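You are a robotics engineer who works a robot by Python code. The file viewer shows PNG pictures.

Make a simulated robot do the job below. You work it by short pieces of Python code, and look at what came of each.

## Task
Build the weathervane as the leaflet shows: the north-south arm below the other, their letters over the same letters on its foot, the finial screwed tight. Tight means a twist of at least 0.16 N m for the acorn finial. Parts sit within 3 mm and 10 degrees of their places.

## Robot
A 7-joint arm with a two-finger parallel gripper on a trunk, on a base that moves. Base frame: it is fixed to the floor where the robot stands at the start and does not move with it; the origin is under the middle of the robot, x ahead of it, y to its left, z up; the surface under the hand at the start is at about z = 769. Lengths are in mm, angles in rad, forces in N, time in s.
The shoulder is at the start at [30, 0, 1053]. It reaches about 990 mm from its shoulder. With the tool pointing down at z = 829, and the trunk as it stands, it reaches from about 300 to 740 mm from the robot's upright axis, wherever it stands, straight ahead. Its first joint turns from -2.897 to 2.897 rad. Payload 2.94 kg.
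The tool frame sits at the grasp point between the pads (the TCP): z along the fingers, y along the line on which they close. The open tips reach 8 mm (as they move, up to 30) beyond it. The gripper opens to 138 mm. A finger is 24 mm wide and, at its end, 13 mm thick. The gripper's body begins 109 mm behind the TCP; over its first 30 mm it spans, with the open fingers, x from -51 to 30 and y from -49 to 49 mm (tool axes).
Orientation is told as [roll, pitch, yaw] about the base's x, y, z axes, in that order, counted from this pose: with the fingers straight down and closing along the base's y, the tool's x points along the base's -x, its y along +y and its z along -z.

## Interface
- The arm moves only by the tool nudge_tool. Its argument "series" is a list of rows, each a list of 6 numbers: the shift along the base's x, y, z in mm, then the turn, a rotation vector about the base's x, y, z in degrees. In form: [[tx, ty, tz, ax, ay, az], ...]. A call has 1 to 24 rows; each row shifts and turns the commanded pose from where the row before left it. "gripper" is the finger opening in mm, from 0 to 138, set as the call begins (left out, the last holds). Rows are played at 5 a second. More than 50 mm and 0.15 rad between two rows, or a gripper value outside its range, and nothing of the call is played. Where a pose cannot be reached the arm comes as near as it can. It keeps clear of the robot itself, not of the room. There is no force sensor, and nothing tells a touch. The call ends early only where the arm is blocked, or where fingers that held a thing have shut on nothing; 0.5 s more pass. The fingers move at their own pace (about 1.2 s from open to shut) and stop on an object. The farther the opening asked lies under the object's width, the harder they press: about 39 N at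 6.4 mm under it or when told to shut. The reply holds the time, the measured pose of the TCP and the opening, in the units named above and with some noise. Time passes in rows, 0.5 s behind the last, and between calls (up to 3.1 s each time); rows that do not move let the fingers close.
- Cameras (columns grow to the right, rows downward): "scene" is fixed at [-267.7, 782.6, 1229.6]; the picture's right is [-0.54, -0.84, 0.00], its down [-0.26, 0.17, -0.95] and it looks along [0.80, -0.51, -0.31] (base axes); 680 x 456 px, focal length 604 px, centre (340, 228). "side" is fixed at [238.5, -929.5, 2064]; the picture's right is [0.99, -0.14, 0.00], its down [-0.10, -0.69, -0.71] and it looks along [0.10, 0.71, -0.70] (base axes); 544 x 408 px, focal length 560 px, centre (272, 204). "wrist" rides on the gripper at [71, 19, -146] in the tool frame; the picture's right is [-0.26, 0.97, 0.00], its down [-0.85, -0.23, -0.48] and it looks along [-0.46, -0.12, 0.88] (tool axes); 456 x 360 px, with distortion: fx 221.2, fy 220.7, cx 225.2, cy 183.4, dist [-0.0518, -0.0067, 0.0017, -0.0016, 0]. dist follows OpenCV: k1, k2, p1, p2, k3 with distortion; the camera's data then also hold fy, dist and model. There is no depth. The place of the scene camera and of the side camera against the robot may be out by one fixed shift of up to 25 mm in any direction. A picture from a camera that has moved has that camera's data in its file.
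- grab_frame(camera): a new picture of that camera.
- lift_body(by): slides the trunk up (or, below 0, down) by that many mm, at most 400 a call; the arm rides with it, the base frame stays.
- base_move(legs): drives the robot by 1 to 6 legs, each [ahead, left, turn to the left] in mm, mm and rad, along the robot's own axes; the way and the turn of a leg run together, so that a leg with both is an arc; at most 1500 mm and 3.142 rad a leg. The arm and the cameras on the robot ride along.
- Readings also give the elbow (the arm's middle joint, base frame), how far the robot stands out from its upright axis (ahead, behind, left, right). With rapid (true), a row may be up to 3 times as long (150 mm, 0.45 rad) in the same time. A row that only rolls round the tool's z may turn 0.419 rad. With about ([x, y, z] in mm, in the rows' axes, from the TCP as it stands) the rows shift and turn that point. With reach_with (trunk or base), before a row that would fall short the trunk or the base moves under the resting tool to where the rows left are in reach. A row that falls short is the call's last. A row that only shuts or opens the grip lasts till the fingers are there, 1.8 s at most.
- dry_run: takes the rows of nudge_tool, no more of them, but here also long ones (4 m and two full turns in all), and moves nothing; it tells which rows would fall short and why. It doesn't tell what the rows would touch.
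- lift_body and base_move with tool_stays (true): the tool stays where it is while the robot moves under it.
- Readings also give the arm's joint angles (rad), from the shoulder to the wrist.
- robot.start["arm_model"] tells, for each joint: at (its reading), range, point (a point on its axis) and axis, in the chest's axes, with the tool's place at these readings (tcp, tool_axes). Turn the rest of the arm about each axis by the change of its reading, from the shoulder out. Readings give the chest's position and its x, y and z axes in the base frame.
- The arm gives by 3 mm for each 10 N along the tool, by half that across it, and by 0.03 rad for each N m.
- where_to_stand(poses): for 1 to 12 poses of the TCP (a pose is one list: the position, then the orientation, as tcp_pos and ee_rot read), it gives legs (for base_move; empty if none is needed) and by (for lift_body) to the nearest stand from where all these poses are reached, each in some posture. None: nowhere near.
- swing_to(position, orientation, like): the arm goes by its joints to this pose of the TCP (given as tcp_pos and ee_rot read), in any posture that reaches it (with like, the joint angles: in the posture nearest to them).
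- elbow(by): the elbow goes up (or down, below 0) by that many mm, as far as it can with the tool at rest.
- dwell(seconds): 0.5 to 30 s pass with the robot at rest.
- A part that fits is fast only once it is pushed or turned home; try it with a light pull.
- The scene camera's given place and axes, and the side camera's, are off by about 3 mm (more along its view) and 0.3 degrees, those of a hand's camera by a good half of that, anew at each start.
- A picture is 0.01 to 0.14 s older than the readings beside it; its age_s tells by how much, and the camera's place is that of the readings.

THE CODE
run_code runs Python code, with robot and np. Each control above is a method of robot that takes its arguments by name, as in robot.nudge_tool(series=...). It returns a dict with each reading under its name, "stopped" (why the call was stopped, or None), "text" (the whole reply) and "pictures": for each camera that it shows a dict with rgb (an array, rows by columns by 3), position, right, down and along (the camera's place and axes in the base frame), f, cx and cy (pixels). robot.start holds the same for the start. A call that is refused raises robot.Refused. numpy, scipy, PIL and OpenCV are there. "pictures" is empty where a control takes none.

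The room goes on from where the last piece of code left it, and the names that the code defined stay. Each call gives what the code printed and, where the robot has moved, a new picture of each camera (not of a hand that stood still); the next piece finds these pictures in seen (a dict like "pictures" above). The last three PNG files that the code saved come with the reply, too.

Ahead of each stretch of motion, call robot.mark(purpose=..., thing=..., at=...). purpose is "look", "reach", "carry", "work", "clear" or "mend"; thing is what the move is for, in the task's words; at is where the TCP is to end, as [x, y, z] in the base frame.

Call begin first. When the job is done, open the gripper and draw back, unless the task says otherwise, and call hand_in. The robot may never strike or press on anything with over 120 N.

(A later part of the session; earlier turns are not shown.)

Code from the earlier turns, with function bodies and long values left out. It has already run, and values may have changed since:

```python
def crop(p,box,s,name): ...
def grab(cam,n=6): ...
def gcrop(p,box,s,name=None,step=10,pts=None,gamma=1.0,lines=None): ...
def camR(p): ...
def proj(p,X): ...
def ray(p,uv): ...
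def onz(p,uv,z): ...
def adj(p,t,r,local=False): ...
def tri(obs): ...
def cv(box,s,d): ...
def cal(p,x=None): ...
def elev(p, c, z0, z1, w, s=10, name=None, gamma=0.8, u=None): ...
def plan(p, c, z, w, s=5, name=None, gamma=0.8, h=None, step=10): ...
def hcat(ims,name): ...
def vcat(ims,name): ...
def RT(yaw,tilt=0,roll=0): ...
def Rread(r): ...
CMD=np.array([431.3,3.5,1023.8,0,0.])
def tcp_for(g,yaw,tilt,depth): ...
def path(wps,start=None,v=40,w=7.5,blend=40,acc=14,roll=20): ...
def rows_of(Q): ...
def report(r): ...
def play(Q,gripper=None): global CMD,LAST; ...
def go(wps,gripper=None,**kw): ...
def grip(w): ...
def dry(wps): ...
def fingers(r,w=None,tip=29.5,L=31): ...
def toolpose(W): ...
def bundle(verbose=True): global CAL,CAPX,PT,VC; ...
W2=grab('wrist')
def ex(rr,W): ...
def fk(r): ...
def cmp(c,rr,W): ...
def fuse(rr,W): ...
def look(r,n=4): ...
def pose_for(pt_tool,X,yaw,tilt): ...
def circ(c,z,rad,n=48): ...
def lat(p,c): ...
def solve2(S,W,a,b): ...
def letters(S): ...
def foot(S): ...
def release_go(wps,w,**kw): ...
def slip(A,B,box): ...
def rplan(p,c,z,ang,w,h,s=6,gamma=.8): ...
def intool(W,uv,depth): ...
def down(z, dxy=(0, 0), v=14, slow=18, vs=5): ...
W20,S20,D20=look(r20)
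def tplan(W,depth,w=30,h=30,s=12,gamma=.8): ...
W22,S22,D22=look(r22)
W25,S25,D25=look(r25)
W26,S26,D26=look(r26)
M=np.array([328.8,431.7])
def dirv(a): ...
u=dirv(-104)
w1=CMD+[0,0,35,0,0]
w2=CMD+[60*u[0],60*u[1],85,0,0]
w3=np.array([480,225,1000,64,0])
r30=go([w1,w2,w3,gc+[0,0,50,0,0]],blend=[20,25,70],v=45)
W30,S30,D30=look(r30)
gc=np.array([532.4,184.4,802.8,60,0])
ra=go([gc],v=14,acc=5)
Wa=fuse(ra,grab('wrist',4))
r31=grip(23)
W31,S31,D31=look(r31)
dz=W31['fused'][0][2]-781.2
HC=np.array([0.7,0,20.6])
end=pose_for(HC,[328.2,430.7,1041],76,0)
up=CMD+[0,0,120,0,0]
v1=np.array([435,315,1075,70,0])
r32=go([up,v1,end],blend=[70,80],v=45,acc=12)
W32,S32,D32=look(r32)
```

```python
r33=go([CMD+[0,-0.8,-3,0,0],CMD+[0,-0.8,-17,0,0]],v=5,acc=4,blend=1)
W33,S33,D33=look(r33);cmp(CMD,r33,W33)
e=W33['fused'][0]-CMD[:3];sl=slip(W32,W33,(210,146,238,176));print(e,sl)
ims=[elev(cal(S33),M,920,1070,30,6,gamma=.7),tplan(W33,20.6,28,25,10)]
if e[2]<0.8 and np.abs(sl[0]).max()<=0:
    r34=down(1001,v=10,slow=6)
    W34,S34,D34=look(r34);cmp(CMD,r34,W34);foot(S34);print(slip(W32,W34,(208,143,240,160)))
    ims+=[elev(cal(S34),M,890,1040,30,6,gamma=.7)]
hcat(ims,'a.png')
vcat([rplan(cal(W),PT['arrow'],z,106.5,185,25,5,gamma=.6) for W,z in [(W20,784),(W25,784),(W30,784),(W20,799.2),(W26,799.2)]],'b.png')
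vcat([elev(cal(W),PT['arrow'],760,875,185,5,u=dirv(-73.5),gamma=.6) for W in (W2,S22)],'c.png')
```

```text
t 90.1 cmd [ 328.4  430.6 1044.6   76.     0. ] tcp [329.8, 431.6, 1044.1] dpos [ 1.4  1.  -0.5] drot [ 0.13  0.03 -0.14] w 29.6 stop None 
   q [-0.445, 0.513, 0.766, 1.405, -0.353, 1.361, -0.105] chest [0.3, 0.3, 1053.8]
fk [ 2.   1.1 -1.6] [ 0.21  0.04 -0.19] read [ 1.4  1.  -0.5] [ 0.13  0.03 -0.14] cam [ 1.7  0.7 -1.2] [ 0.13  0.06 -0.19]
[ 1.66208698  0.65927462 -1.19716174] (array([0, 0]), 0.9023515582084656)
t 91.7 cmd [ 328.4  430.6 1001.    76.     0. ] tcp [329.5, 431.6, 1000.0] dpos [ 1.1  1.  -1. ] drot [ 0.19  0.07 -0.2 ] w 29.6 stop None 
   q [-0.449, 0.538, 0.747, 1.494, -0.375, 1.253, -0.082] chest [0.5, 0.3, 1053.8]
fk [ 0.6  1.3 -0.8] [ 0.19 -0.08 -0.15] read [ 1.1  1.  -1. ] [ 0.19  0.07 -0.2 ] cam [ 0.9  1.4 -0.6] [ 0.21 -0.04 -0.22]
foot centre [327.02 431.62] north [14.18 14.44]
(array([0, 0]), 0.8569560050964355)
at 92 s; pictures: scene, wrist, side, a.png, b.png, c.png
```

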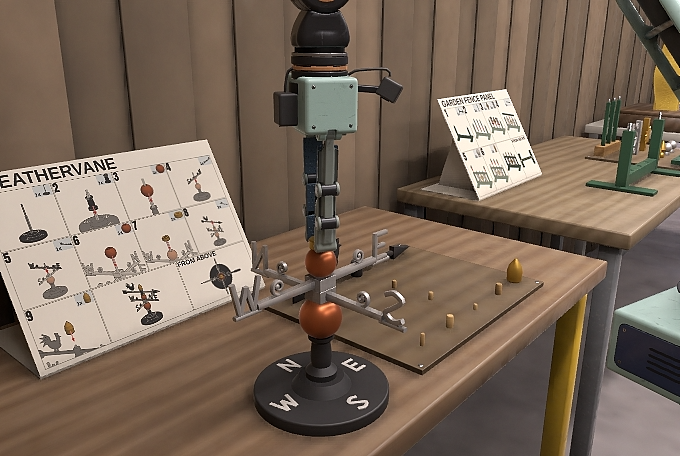

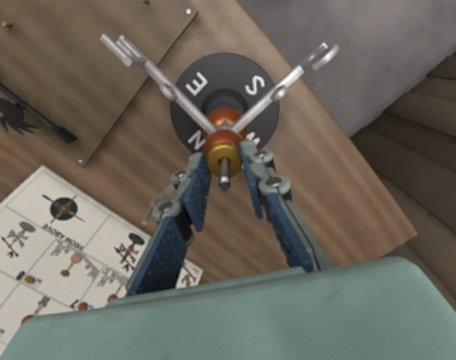

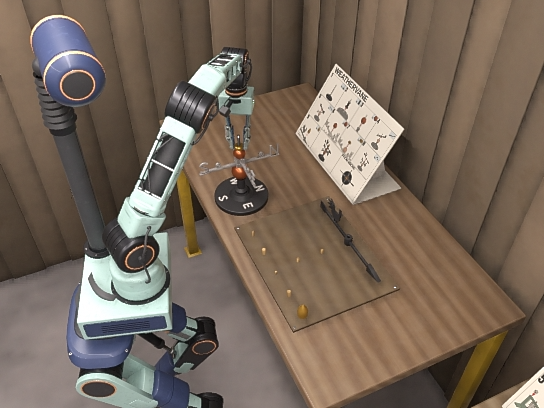

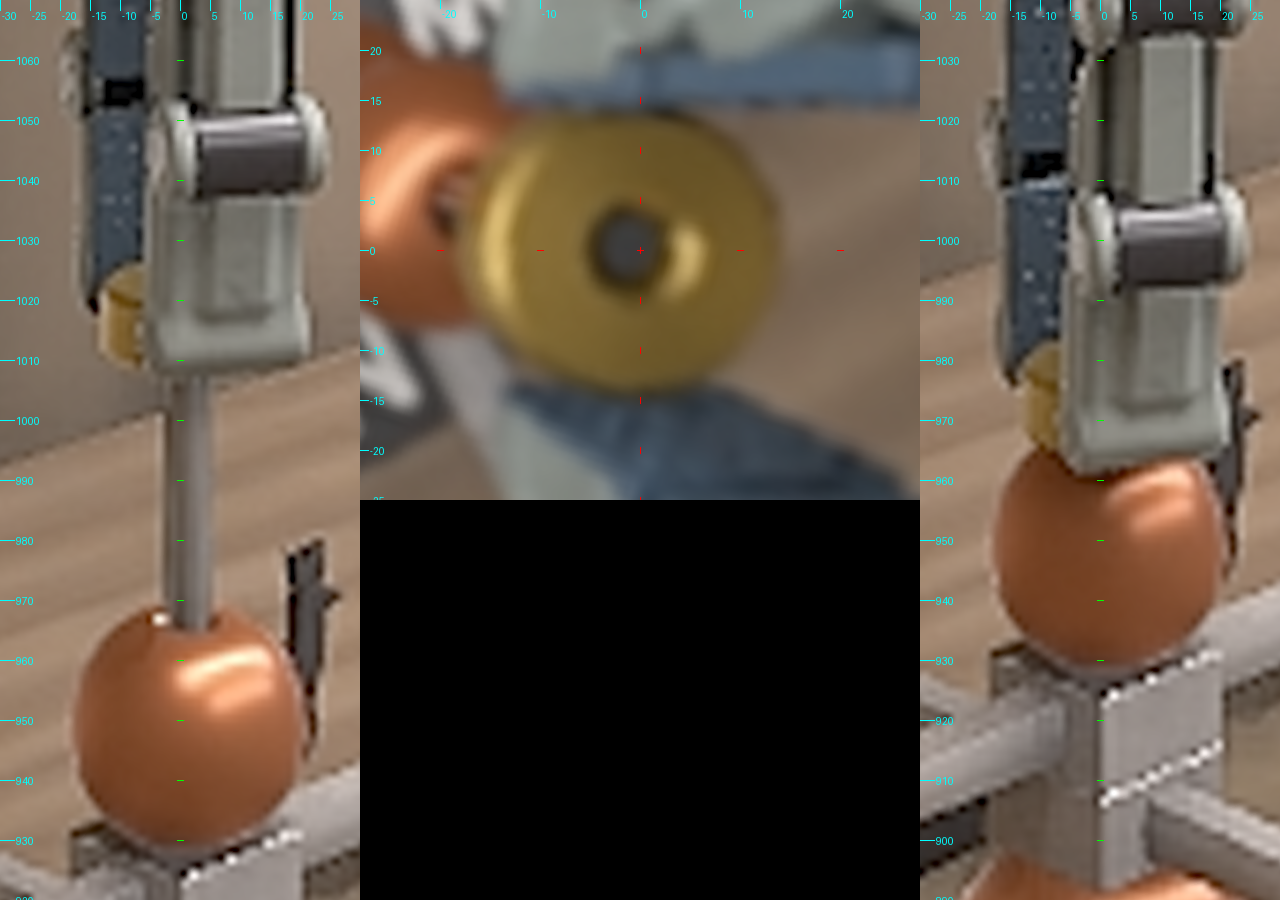

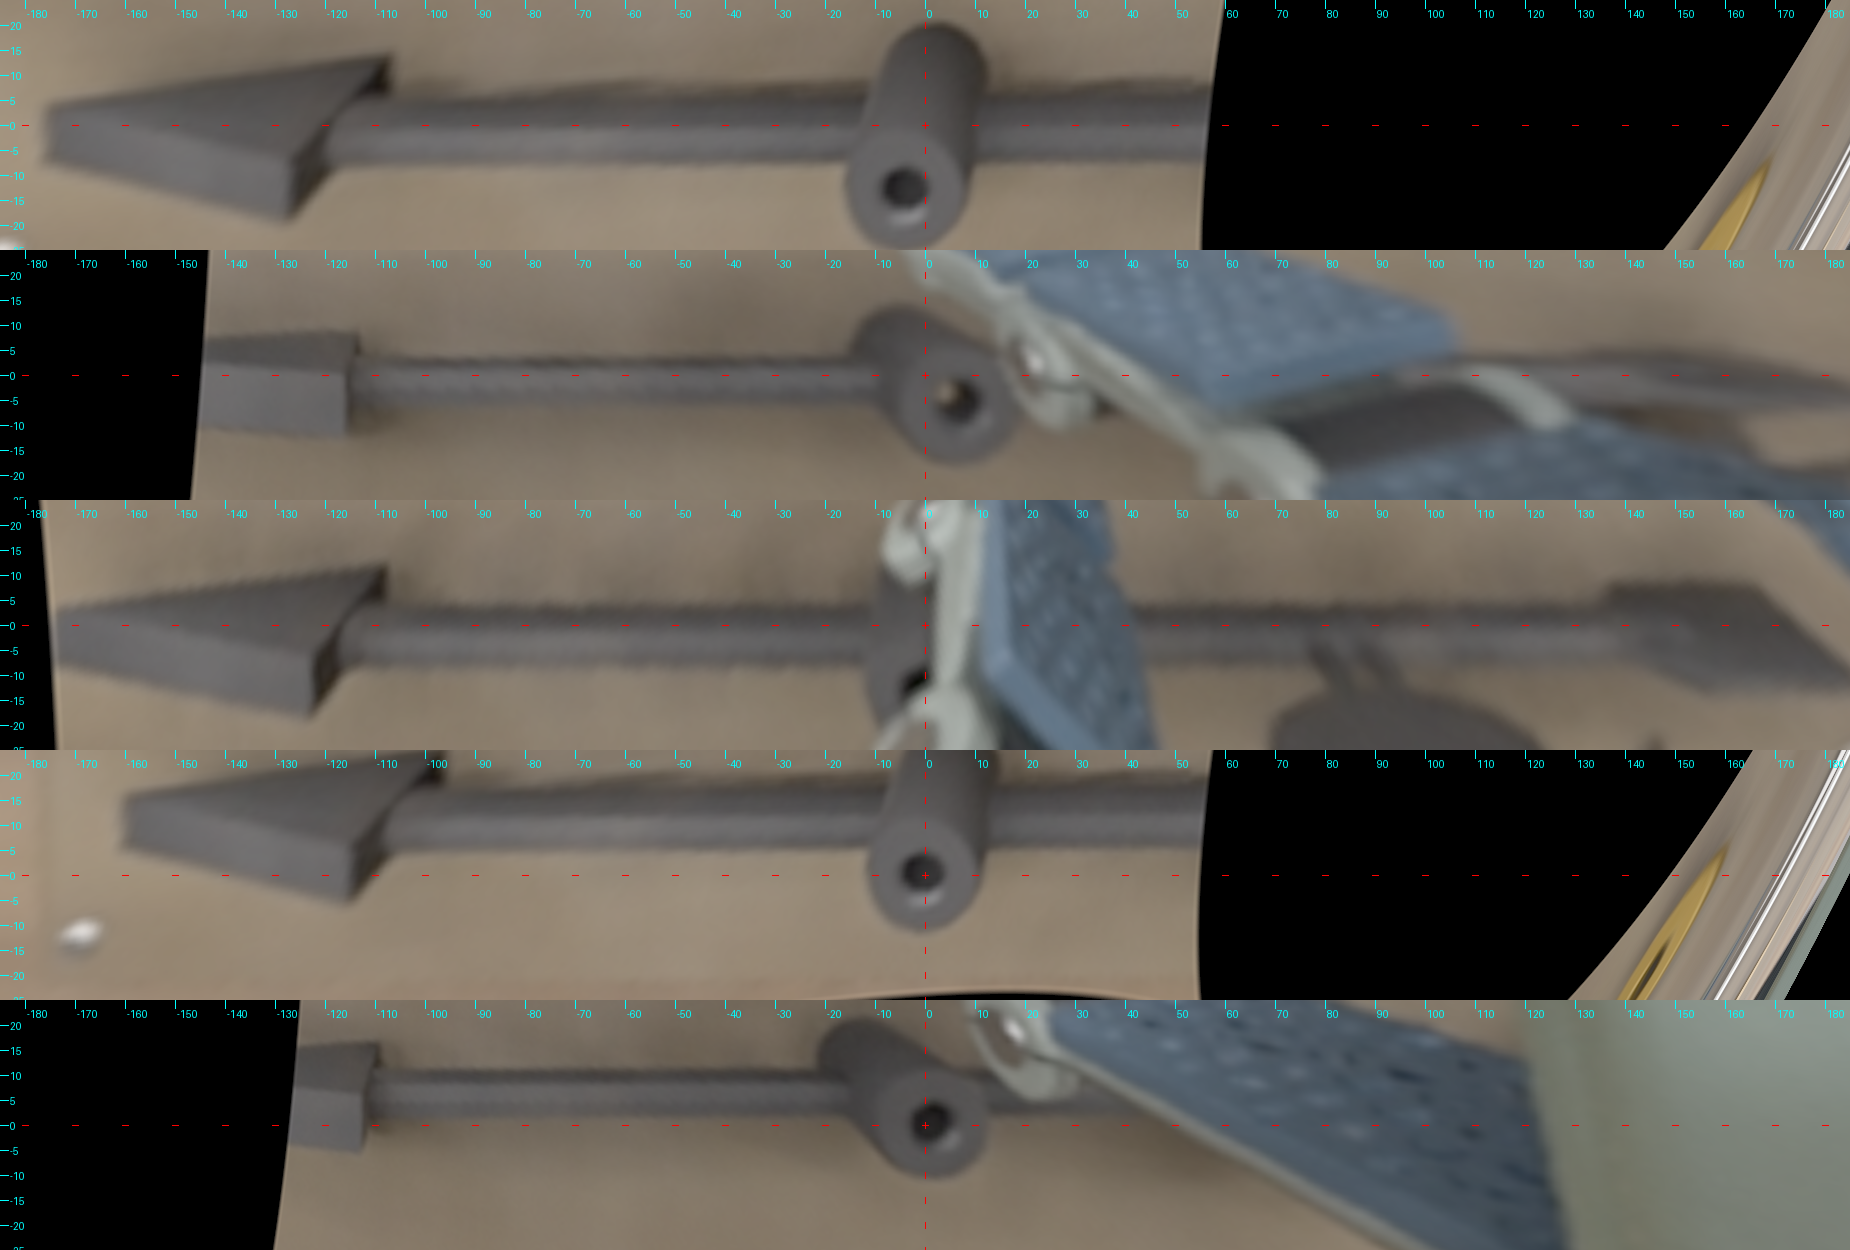

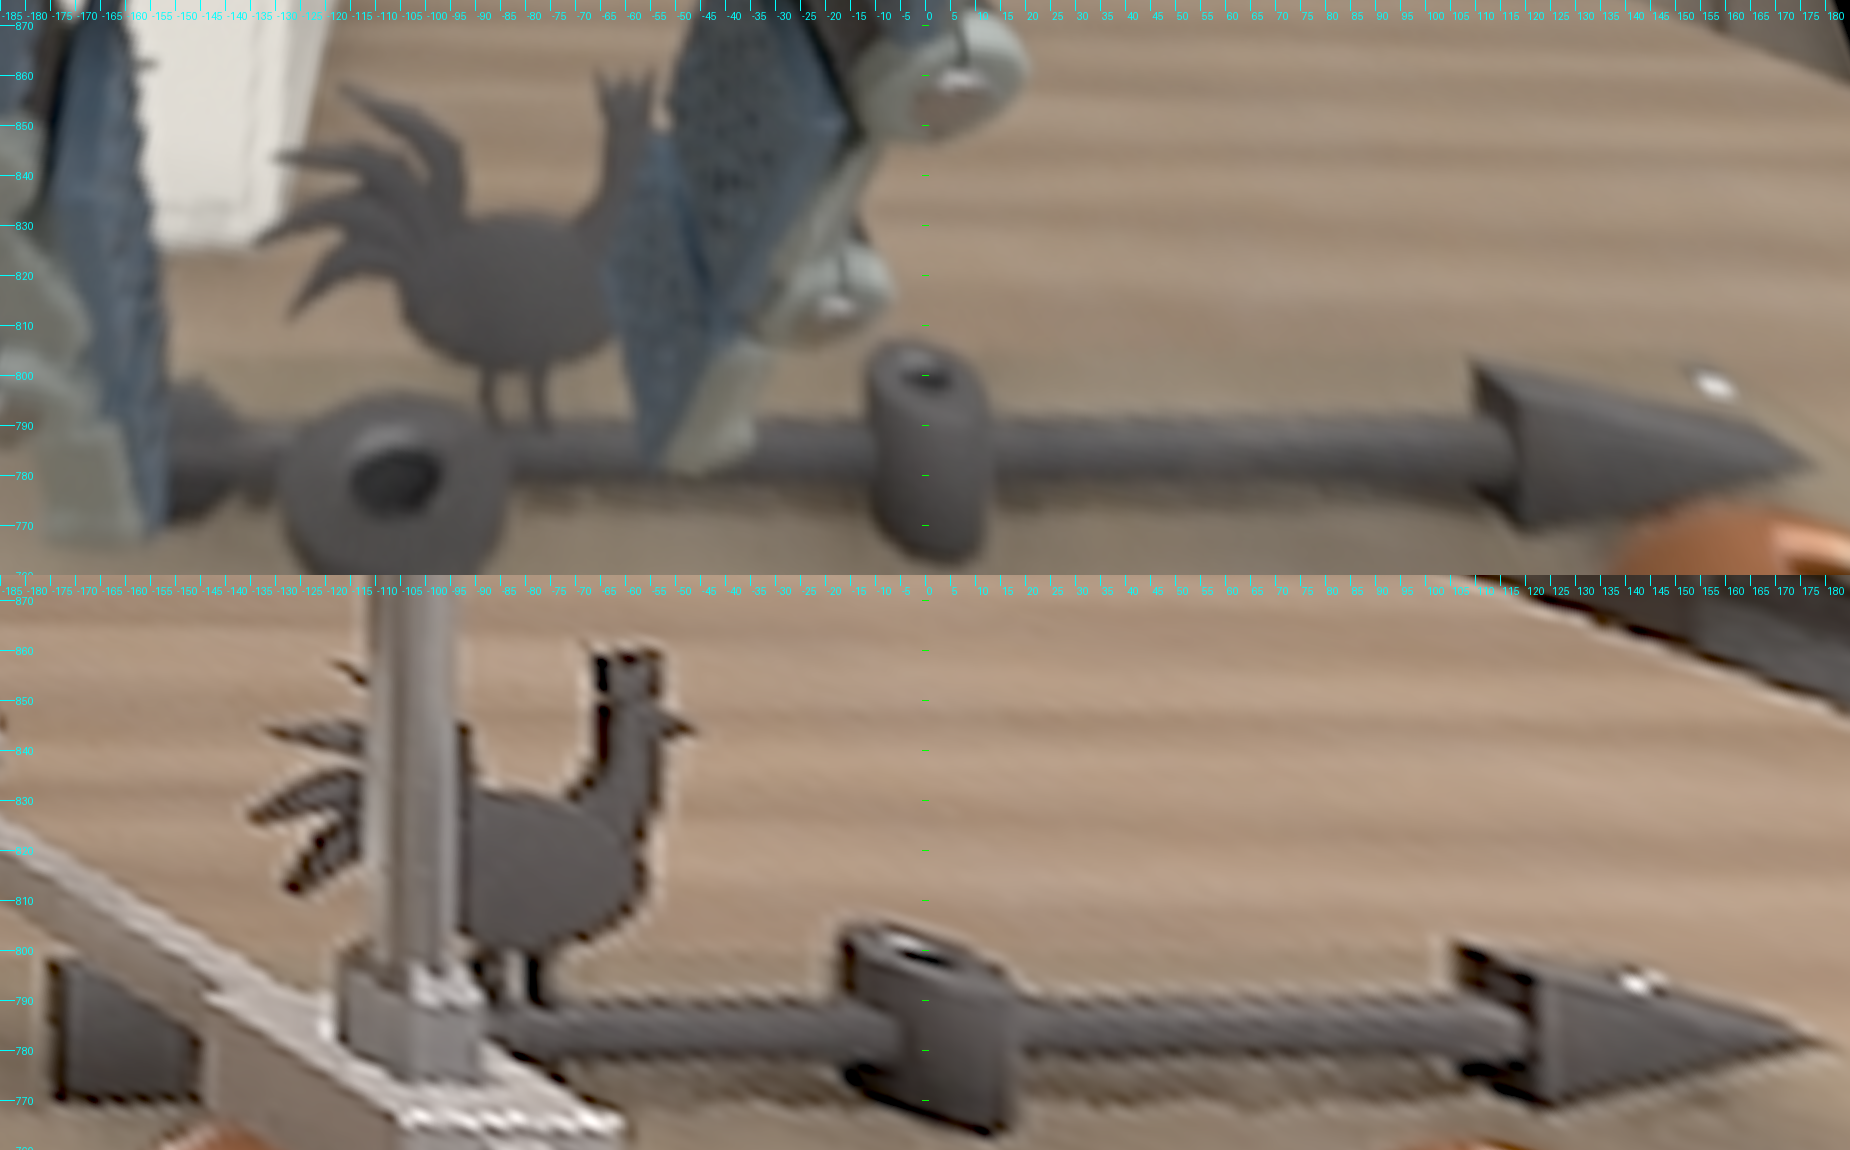

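```python
ga=np.array([628.6,171.3,804,106.7,0])
w1=CMD+[0,0,75,0,0]
w3=np.array([575,200,1010,100,0])
dry([w1,w3,ga+[0,0,70,0,0],ga,ga+[0,0,130,0,0],[500,300,1080,105,0],[*M,1065,104.3,0]])
robot.mark(purpose='clear',thing='brass collar',at=w1[:3].tolist())
grip(44)
robot.mark(purpose='reach',thing='arrow with the cockerel',at=ga[:3].tolist())
r35=go([w1,w3,ga+[0,0,125,0,0],ga+[0,0,62,0,0]],blend=[22,60,40],v=45,acc=12)
W35,S35,D35=look(r35);foot(S35);cmp(CMD,r35,W35)
hcat([rplan(cal(W35),ga,799.2,106.7,60,35,8,gamma=.6),elev(cal(S35),M,890,1030,30,6,gamma=.7)],'a.png')
```

```text
every row is in reach
t 92.3 cmd [ 328.4  430.6 1001.    76.     0. ] tcp [329.1, 430.2, 999.7] dpos [ 0.7 -0.4 -1.3] drot [ 0.19  0.07 -0.2 ] w 43.7 stop None 
   q [-0.447, 0.536, 0.747, 1.499, -0.374, 1.25, -0.082] chest [0.4, 0.1, 1053.8]
t 95.9 cmd [628.6 171.3 866.  106.7   0. ] tcp [630.5, 170.7, 864.6] dpos [ 1.9 -0.6 -1.4] drot [-0.05 -0.02  0.16] w 43.7 stop None 
   q [0.077, 0.962, 0.681, 1.175, -0.588, 1.196, -1.267] chest [0.5, 0.3, 1053.3]
foot centre [327.08 431.69] north [14.24 14.38]
fk [ 1.1 -0.1 -2.8] [-0.03  0.1   0.13] read [ 1.9 -0.6 -1.4] [-0.05 -0.02  0.16] cam [ 1.5 -0.6 -2.1] [-0.06  0.02  0.11]
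at 96 s; pictures: scene, wrist, side, a.png
```

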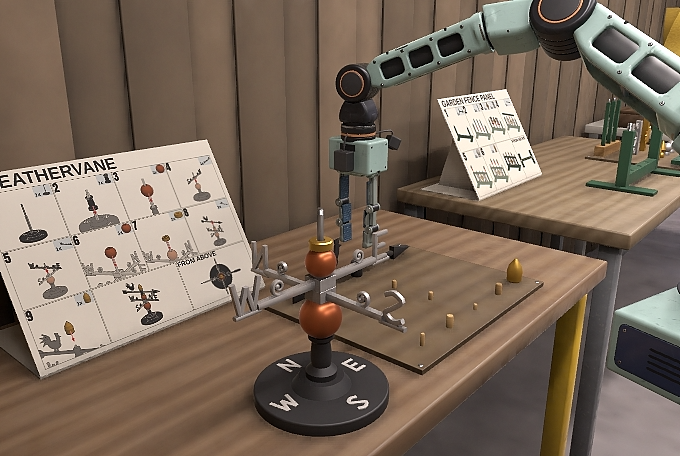

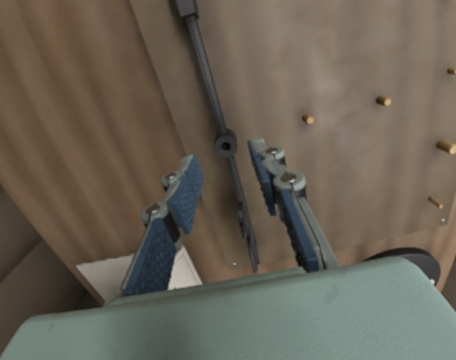

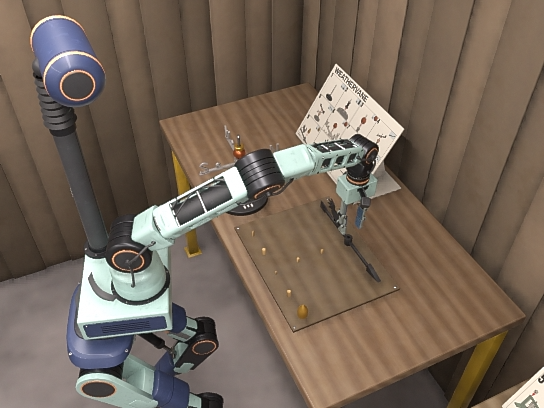

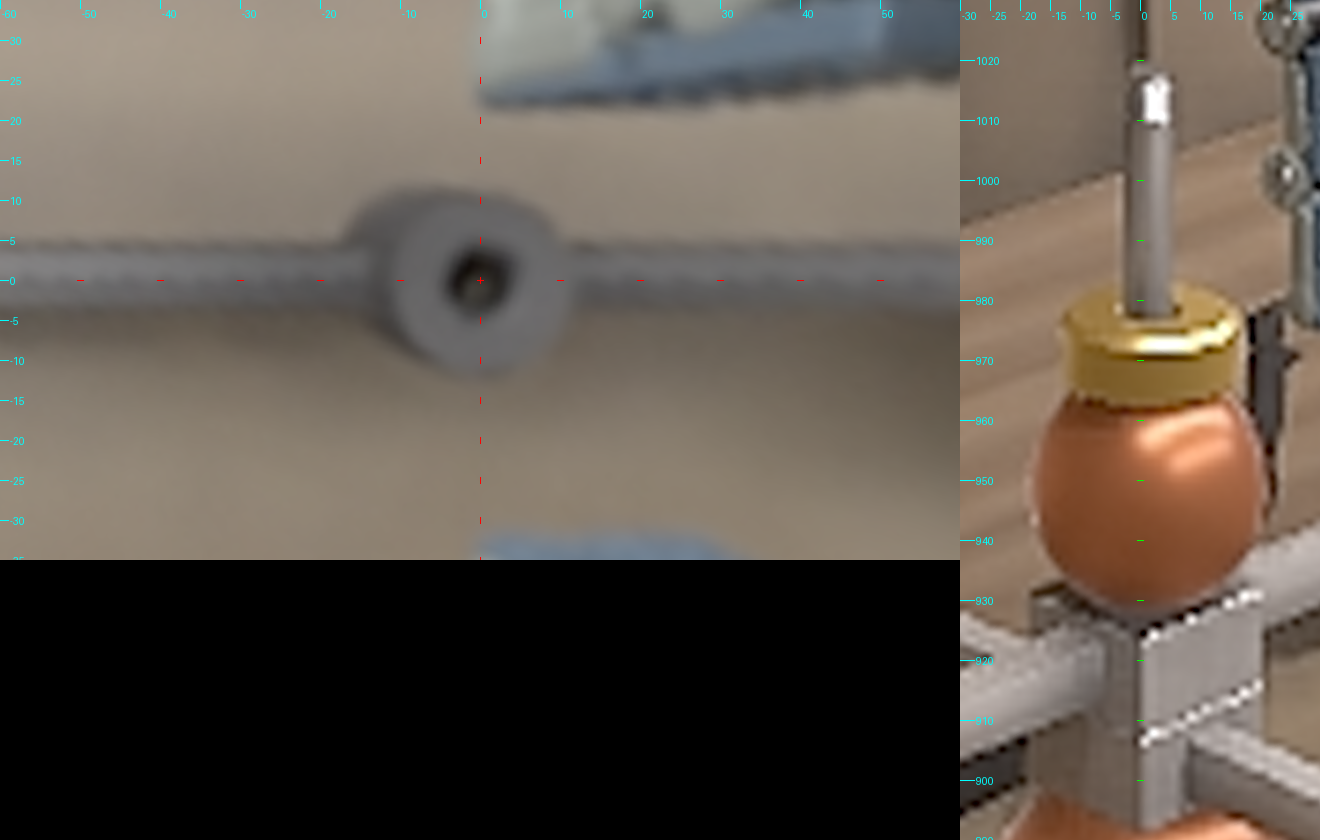

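```python
ga=np.array([628.4,171.2,804.5,106.6,0])
ra=go([ga],v=17,acc=6);Wa=fuse(ra,grab('wrist',4));cmp(CMD,ra,Wa)
r36=grip(15)
W36,S36,D36=look(r36);cmp(CMD,r36,W36)
dz=W36['fused'][0][2]-799.2;print(dz)
hcat([tplan(W,dz,28,25,12,gamma=.55) for W in (Wa,W36)],'a.png')
```

```text
t 97.8 cmd [628.4 171.2 804.5 106.6   0. ] tcp [628.2, 171.9, 803.5] dpos [-0.2  0.7 -1. ] drot [-0.05 -0.02  0.26] w 43.7 stop None 
   q [0.063, 1.035, 0.641, 1.21, -0.62, 1.087, -1.244] chest [0.4, 0.3, 1053.3]
fk [ 0.6  0.9 -0.9] [-0.   -0.04  0.27] read [-0.2  0.7 -1. ] [-0.05 -0.02  0.26] cam [ 0.2  0.8 -1.1] [-0.04 -0.08  0.2 ]
t 98.5 cmd [628.4 171.2 804.5 106.6   0. ] tcp [628.0, 171.9, 803.3] dpos [-0.4  0.7 -1.2] drot [-0.02 -0.13  0.26] w 24.0 stop None 
   q [0.063, 1.035, 0.641, 1.21, -0.62, 1.087, -1.243] chest [0.4, 0.3, 1053.3]
fk [ 0.6  0.9 -0.9] [-0.   -0.04  0.21] read [-0.4  0.7 -1.2] [-0.02 -0.13  0.26] cam [ 0.1  0.8 -1.2] [-0.03 -0.12  0.18]
4.148059102140678
at 99 s; pictures: scene, wrist, side, a.png
```

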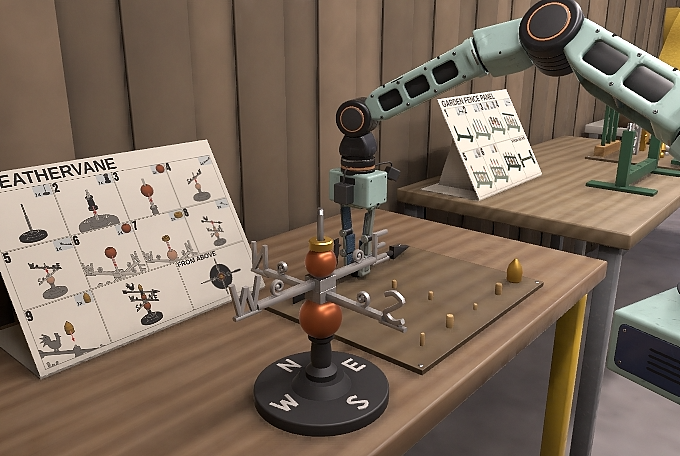

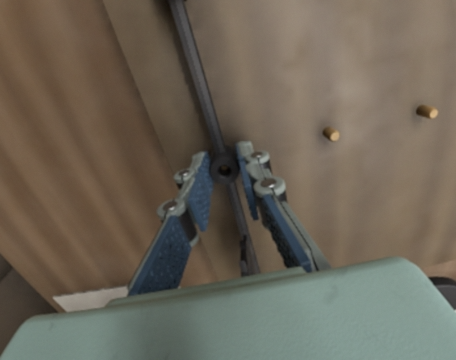

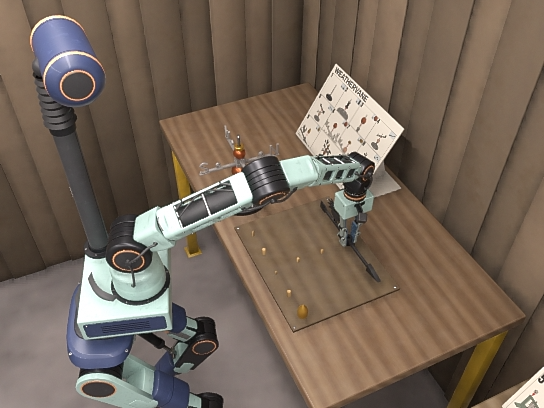

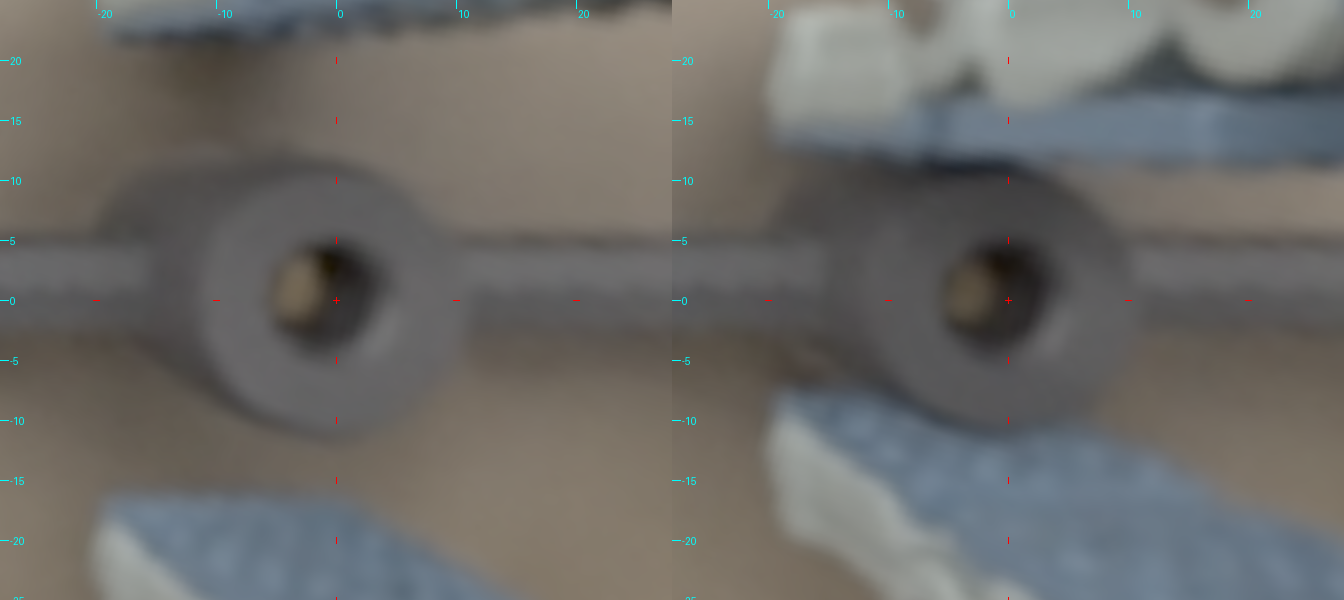

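```python
HA=np.array([0.3,0,4.1])
end=pose_for(HA,[328.2,430.7,1060.5],104.3,0)
robot.mark(purpose='carry',thing='arrow with the cockerel',at=pose_for(HA,[*M,1009],104.3,0)[:3].tolist())
up=CMD+[0,0,140,0,0]
v1=np.array([530,250,1080,105.5,0])
r37=go([up,v1,end],blend=[85,80],v=42,acc=11)
W37,S37,D37=look(r37);cmp(CMD,r37,W37)
hcat([elev(cal(S37),M,940,1090,35,7,gamma=.6),elev(cal(W37),M,940,1090,30,7,gamma=.6),tplan(W37,4.1,28,25,12,gamma=.55)],'a.png')
elev(cal(S37),M,1000,1130,185,5,'b.png',u=dirv(-75.7),gamma=.6)
```

```text
t 102.6 cmd [ 328.1  431.  1064.6  104.3    0. ] tcp [328.2, 431.4, 1063.0] dpos [ 0.1  0.4 -1.6] drot [-0.17 -0.04 -0.14] w 24.0 stop None 
   q [-0.405, 0.531, 0.862, 1.358, -0.401, 1.433, -0.567] chest [0.4, 0.3, 1053.2]
fk [ 0.1  0.9 -2.1] [-0.19 -0.08 -0.05] read [ 0.1  0.4 -1.6] [-0.17 -0.04 -0.14] cam [-0.2  0.5 -1.8] [-0.2  -0.07 -0.1 ]
at 103 s; pictures: scene, wrist, side, a.png, b.png
```

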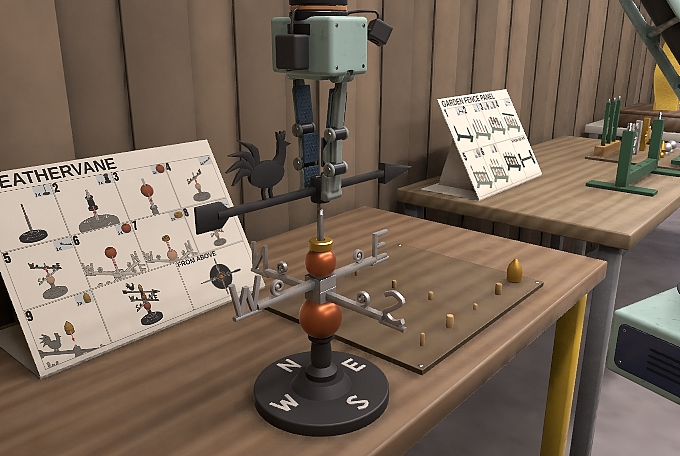

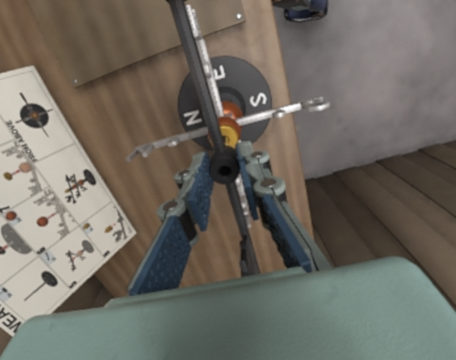

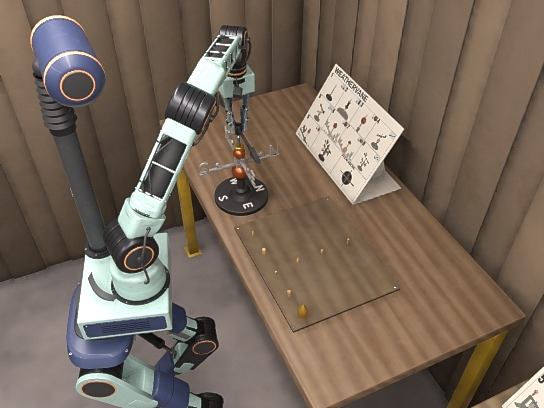

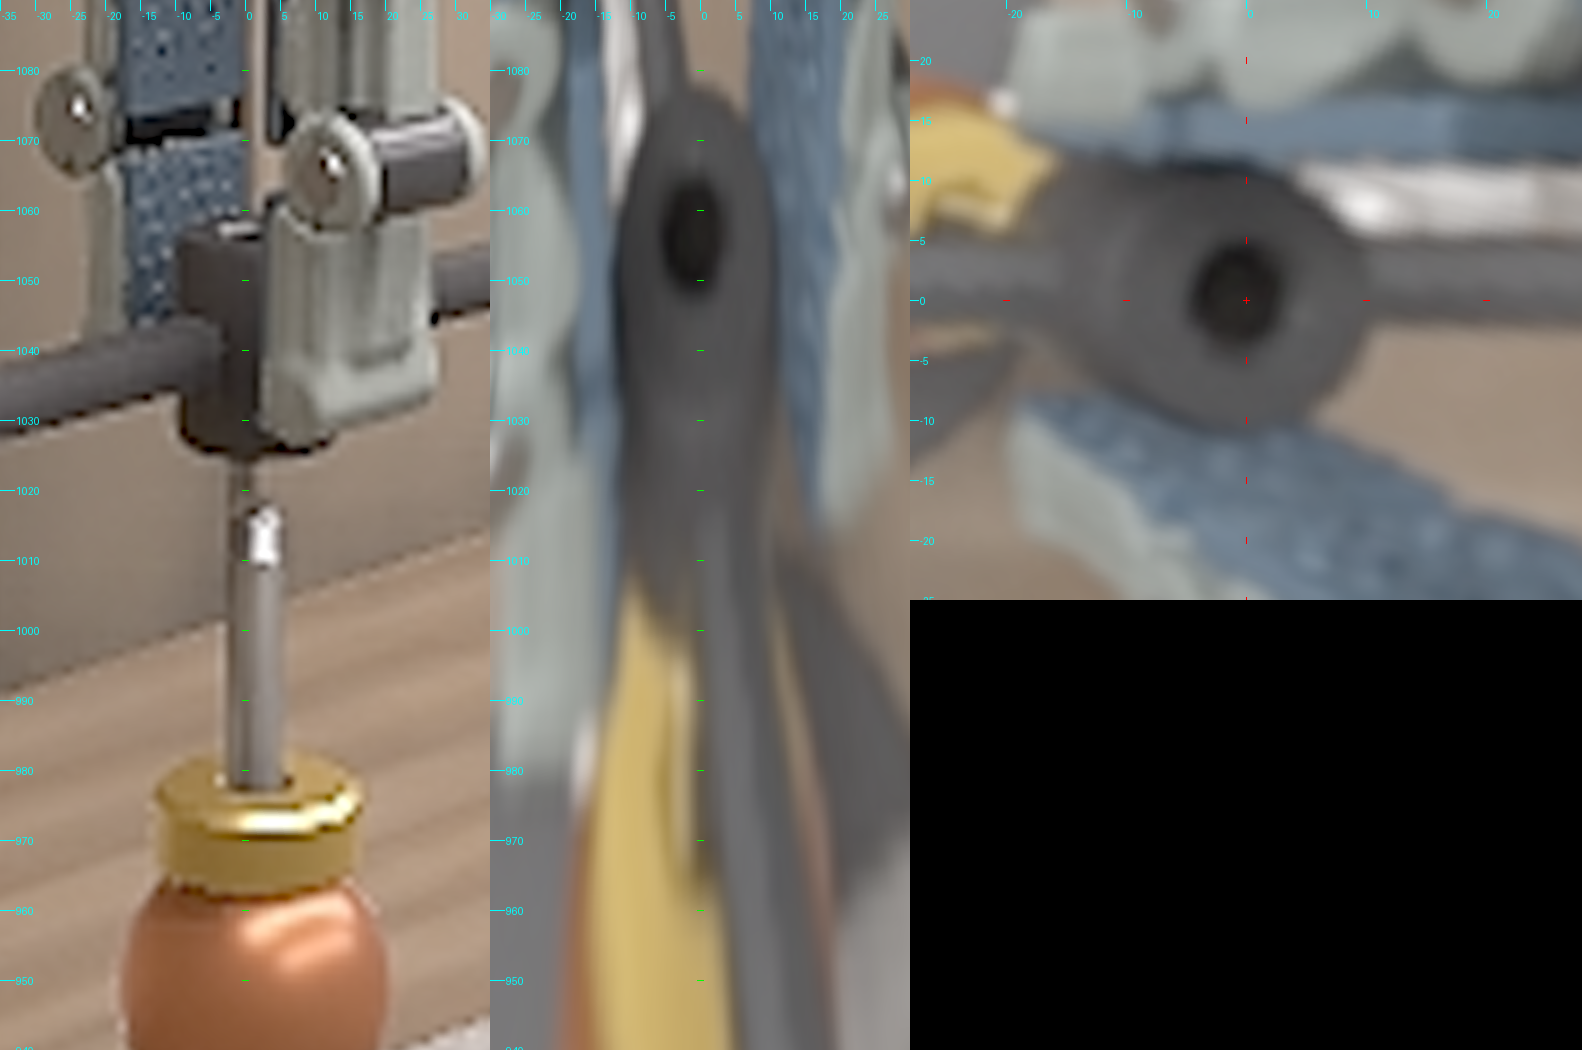

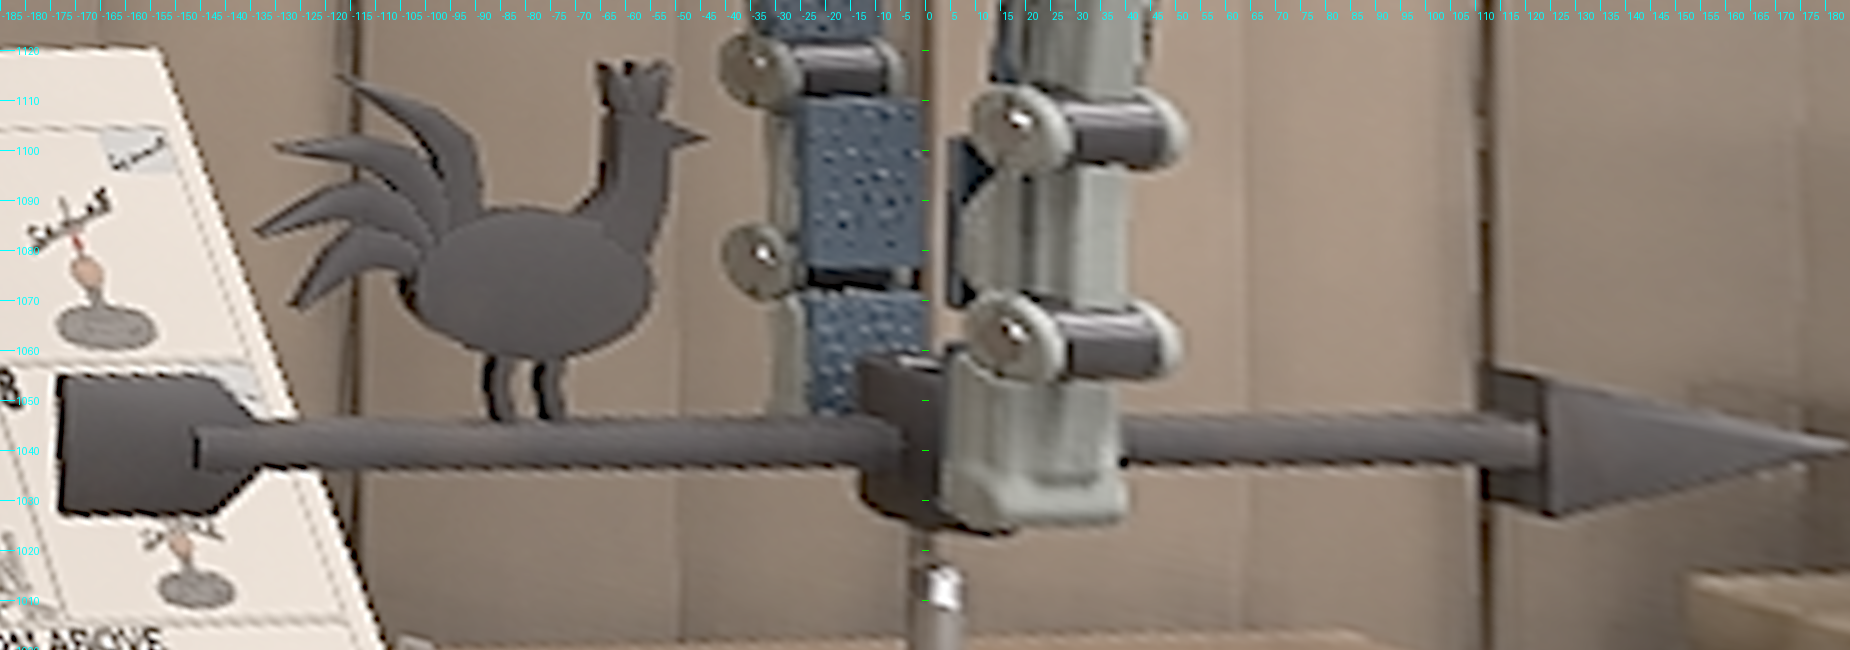

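```python
r38=go([CMD+[0.5,0.1,-3,0,0],CMD+[0.5,0.1,-18,0,0]],v=5,acc=4,blend=1)
W38,S38,D38=look(r38);cmp(CMD,r38,W38)
e=W38['fused'][0]-CMD[:3];sl=slip(W37,W38,(213,158,236,183));print(e,sl)
ims=[elev(cal(S38),M,940,1090,35,6,gamma=.6)]
if e[2]<0.5 and np.abs(sl[0]).max()<=0:
    r39=down(1015,v=8,slow=6)
    W39,S39,D39=look(r39);cmp(CMD,r39,W39);foot(S39)
    ims+=[elev(cal(S39),M,940,1090,35,6,gamma=.6),tplan(W39,4.1,28,25,12,gamma=.55)]
hcat(ims,'a.png')
hcat([elev(cal(p),PT['fin'],755,830,22,10,gamma=.7) for p in (S37,W20,D37)],'b.png')
```

```text
t 103.9 cmd [ 328.6  431.1 1046.6  104.3    0. ] tcp [328.8, 432.6, 1045.1] dpos [ 0.2  1.5 -1.5] drot [-0.17 -0.04 -0.08] w 24.0 stop None 
   q [-0.403, 0.543, 0.853, 1.389, -0.407, 1.395, -0.564] chest [0.2, 0.4, 1053.2]
fk [ 1.3  0.9 -0.7] [-0.26  0.06 -0.03] read [ 0.2  1.5 -1.5] [-0.17 -0.04 -0.08] cam [ 0.8  1.3 -0.8] [-0.22 -0.01 -0.04]
[ 0.78660183  1.32112169 -0.84390906] (array([0, 0]), 0.9706578850746155)
t 105.4 cmd [ 328.6  431.1 1015.   104.3    0. ] tcp [329.5, 431.8, 1013.3] dpos [ 0.9  0.7 -1.7] drot [-0.14  0.08 -0.08] w 24.0 stop None 
   q [-0.4, 0.56, 0.84, 1.461, -0.421, 1.309, -0.548] chest [0.2, 0.4, 1053.2]
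fk [ 0.1  1.5 -1.7] [-0.03  0.06  0.04] read [ 0.9  0.7 -1.7] [-0.14  0.08 -0.08] cam [ 0.4  1.1 -1.9] [-0.11  0.05 -0.05]
foot centre [326.89 431.59] north [14.16 14.39]
at 105 s; pictures: scene, wrist, side, a.png, b.png
```

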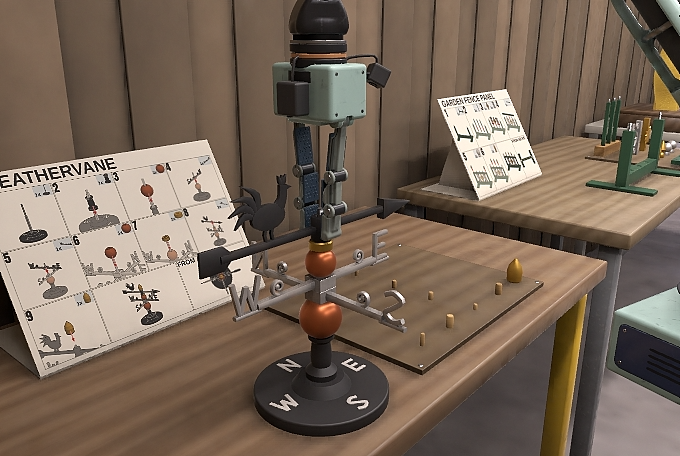

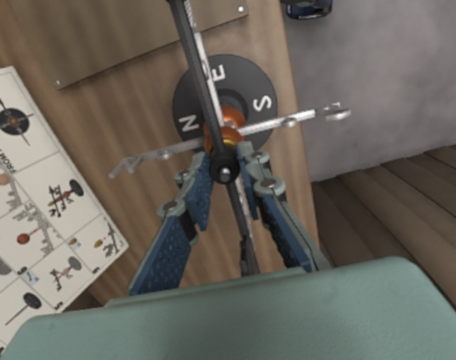

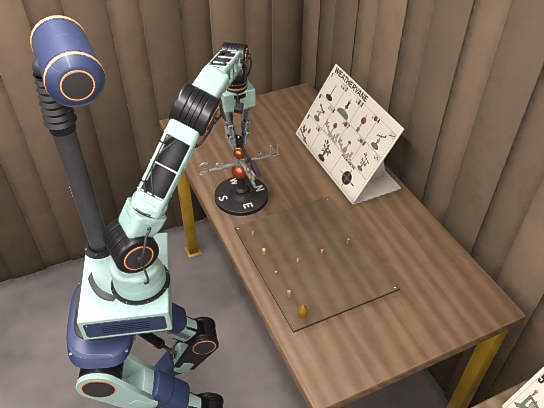

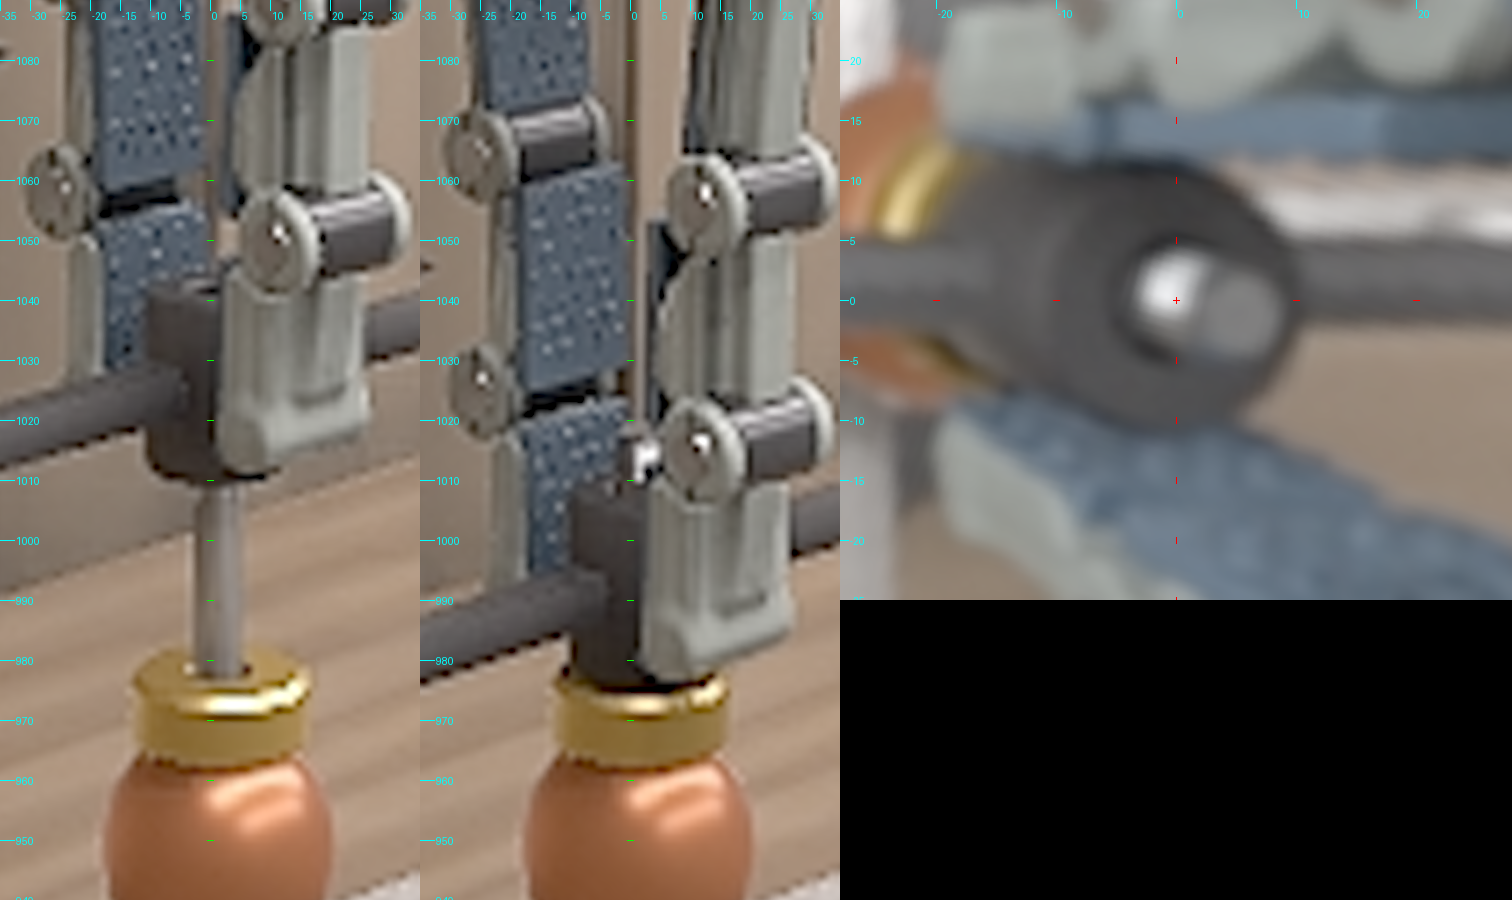

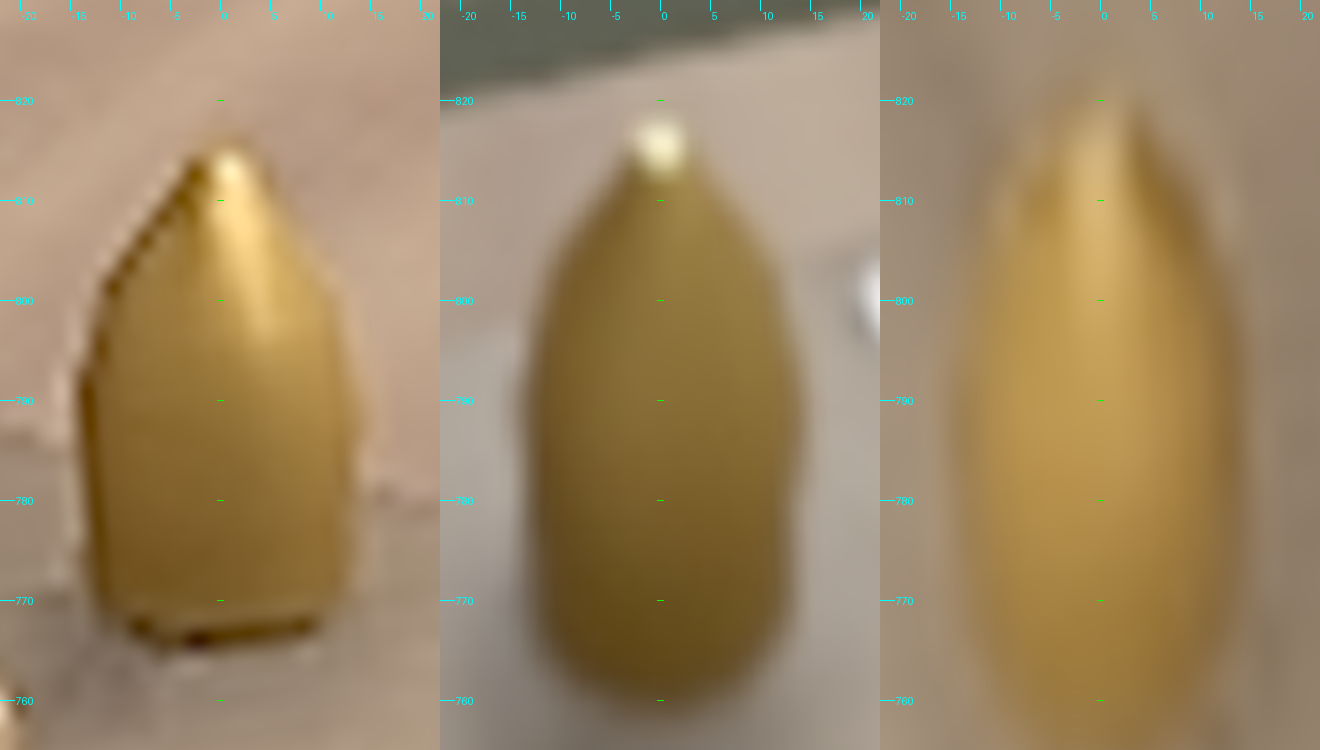

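```python
gf=np.array([445,-67.4,804,165,0])
w1=CMD+[0,0,65,0,0];u=dirv(-75.7)
w2=w1+[90*u[0],90*u[1],0,2,0]
w3=np.array([440,20,990,155,0])
dry([w1,w2,w3,gf+[0,0,70,0,0],gf,gf+[0,0,130,0,0],[450,200,1080,200,0],[*M,1065,232,0],[*M,1050,232,0],[*M,1048,70,0],[*M,1046,-90,0]])
robot.mark(purpose='clear',thing='arrow with the cockerel',at=w1[:3].tolist())
grip(46)
robot.mark(purpose='reach',thing='acorn finial',at=gf[:3].tolist())
r40=go([w1,w2,w3,gf+[0,0,115,0,0],gf+[0,0,62,0,0]],blend=[22,30,70,35],v=46,acc=13)
W40,S40,D40=look(r40);foot(S40);cmp(CMD,r40,W40)
hcat([rplan(cal(W40),gf,789,165,30,30,10,gamma=.6),rplan(cal(W40),gf,815,165,30,30,10,gamma=.6),elev(cal(S40),M,950,1040,30,9,gamma=.7)],'a.png')
```

```text
every row is in reach
t 106.2 cmd [ 328.6  431.1 1015.   104.3    0. ] tcp [330.5, 431.0, 1013.1] dpos [ 1.9 -0.1 -1.9] drot [-0.14  0.08 -0.08] w 46.1 stop None 
   q [-0.398, 0.56, 0.84, 1.461, -0.422, 1.309, -0.55] chest [0.4, 0.3, 1053.2]
t 110.2 cmd [445.  -67.4 866.  165.    0. ] tcp [445.0, -66.8, 862.3] dpos [ 0.   0.6 -3.7] drot [-0.26  0.13  0.13] w 46.1 stop None 
   q [0.754, 0.475, 0.716, 2.042, -0.447, 0.782, -2.653] chest [0.4, 0.3, 1053.5]
foot centre [326.88 431.63] north [14.23 14.39]
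fk [ 1.5  0.9 -3.4] [-0.27  0.08  0.34] read [ 0.   0.6 -3.7] [-0.26  0.13  0.13] cam [ 0.7  0.8 -3.6] [-0.25  0.06  0.2 ]
at 110 s; pictures: scene, wrist, side, a.png
```

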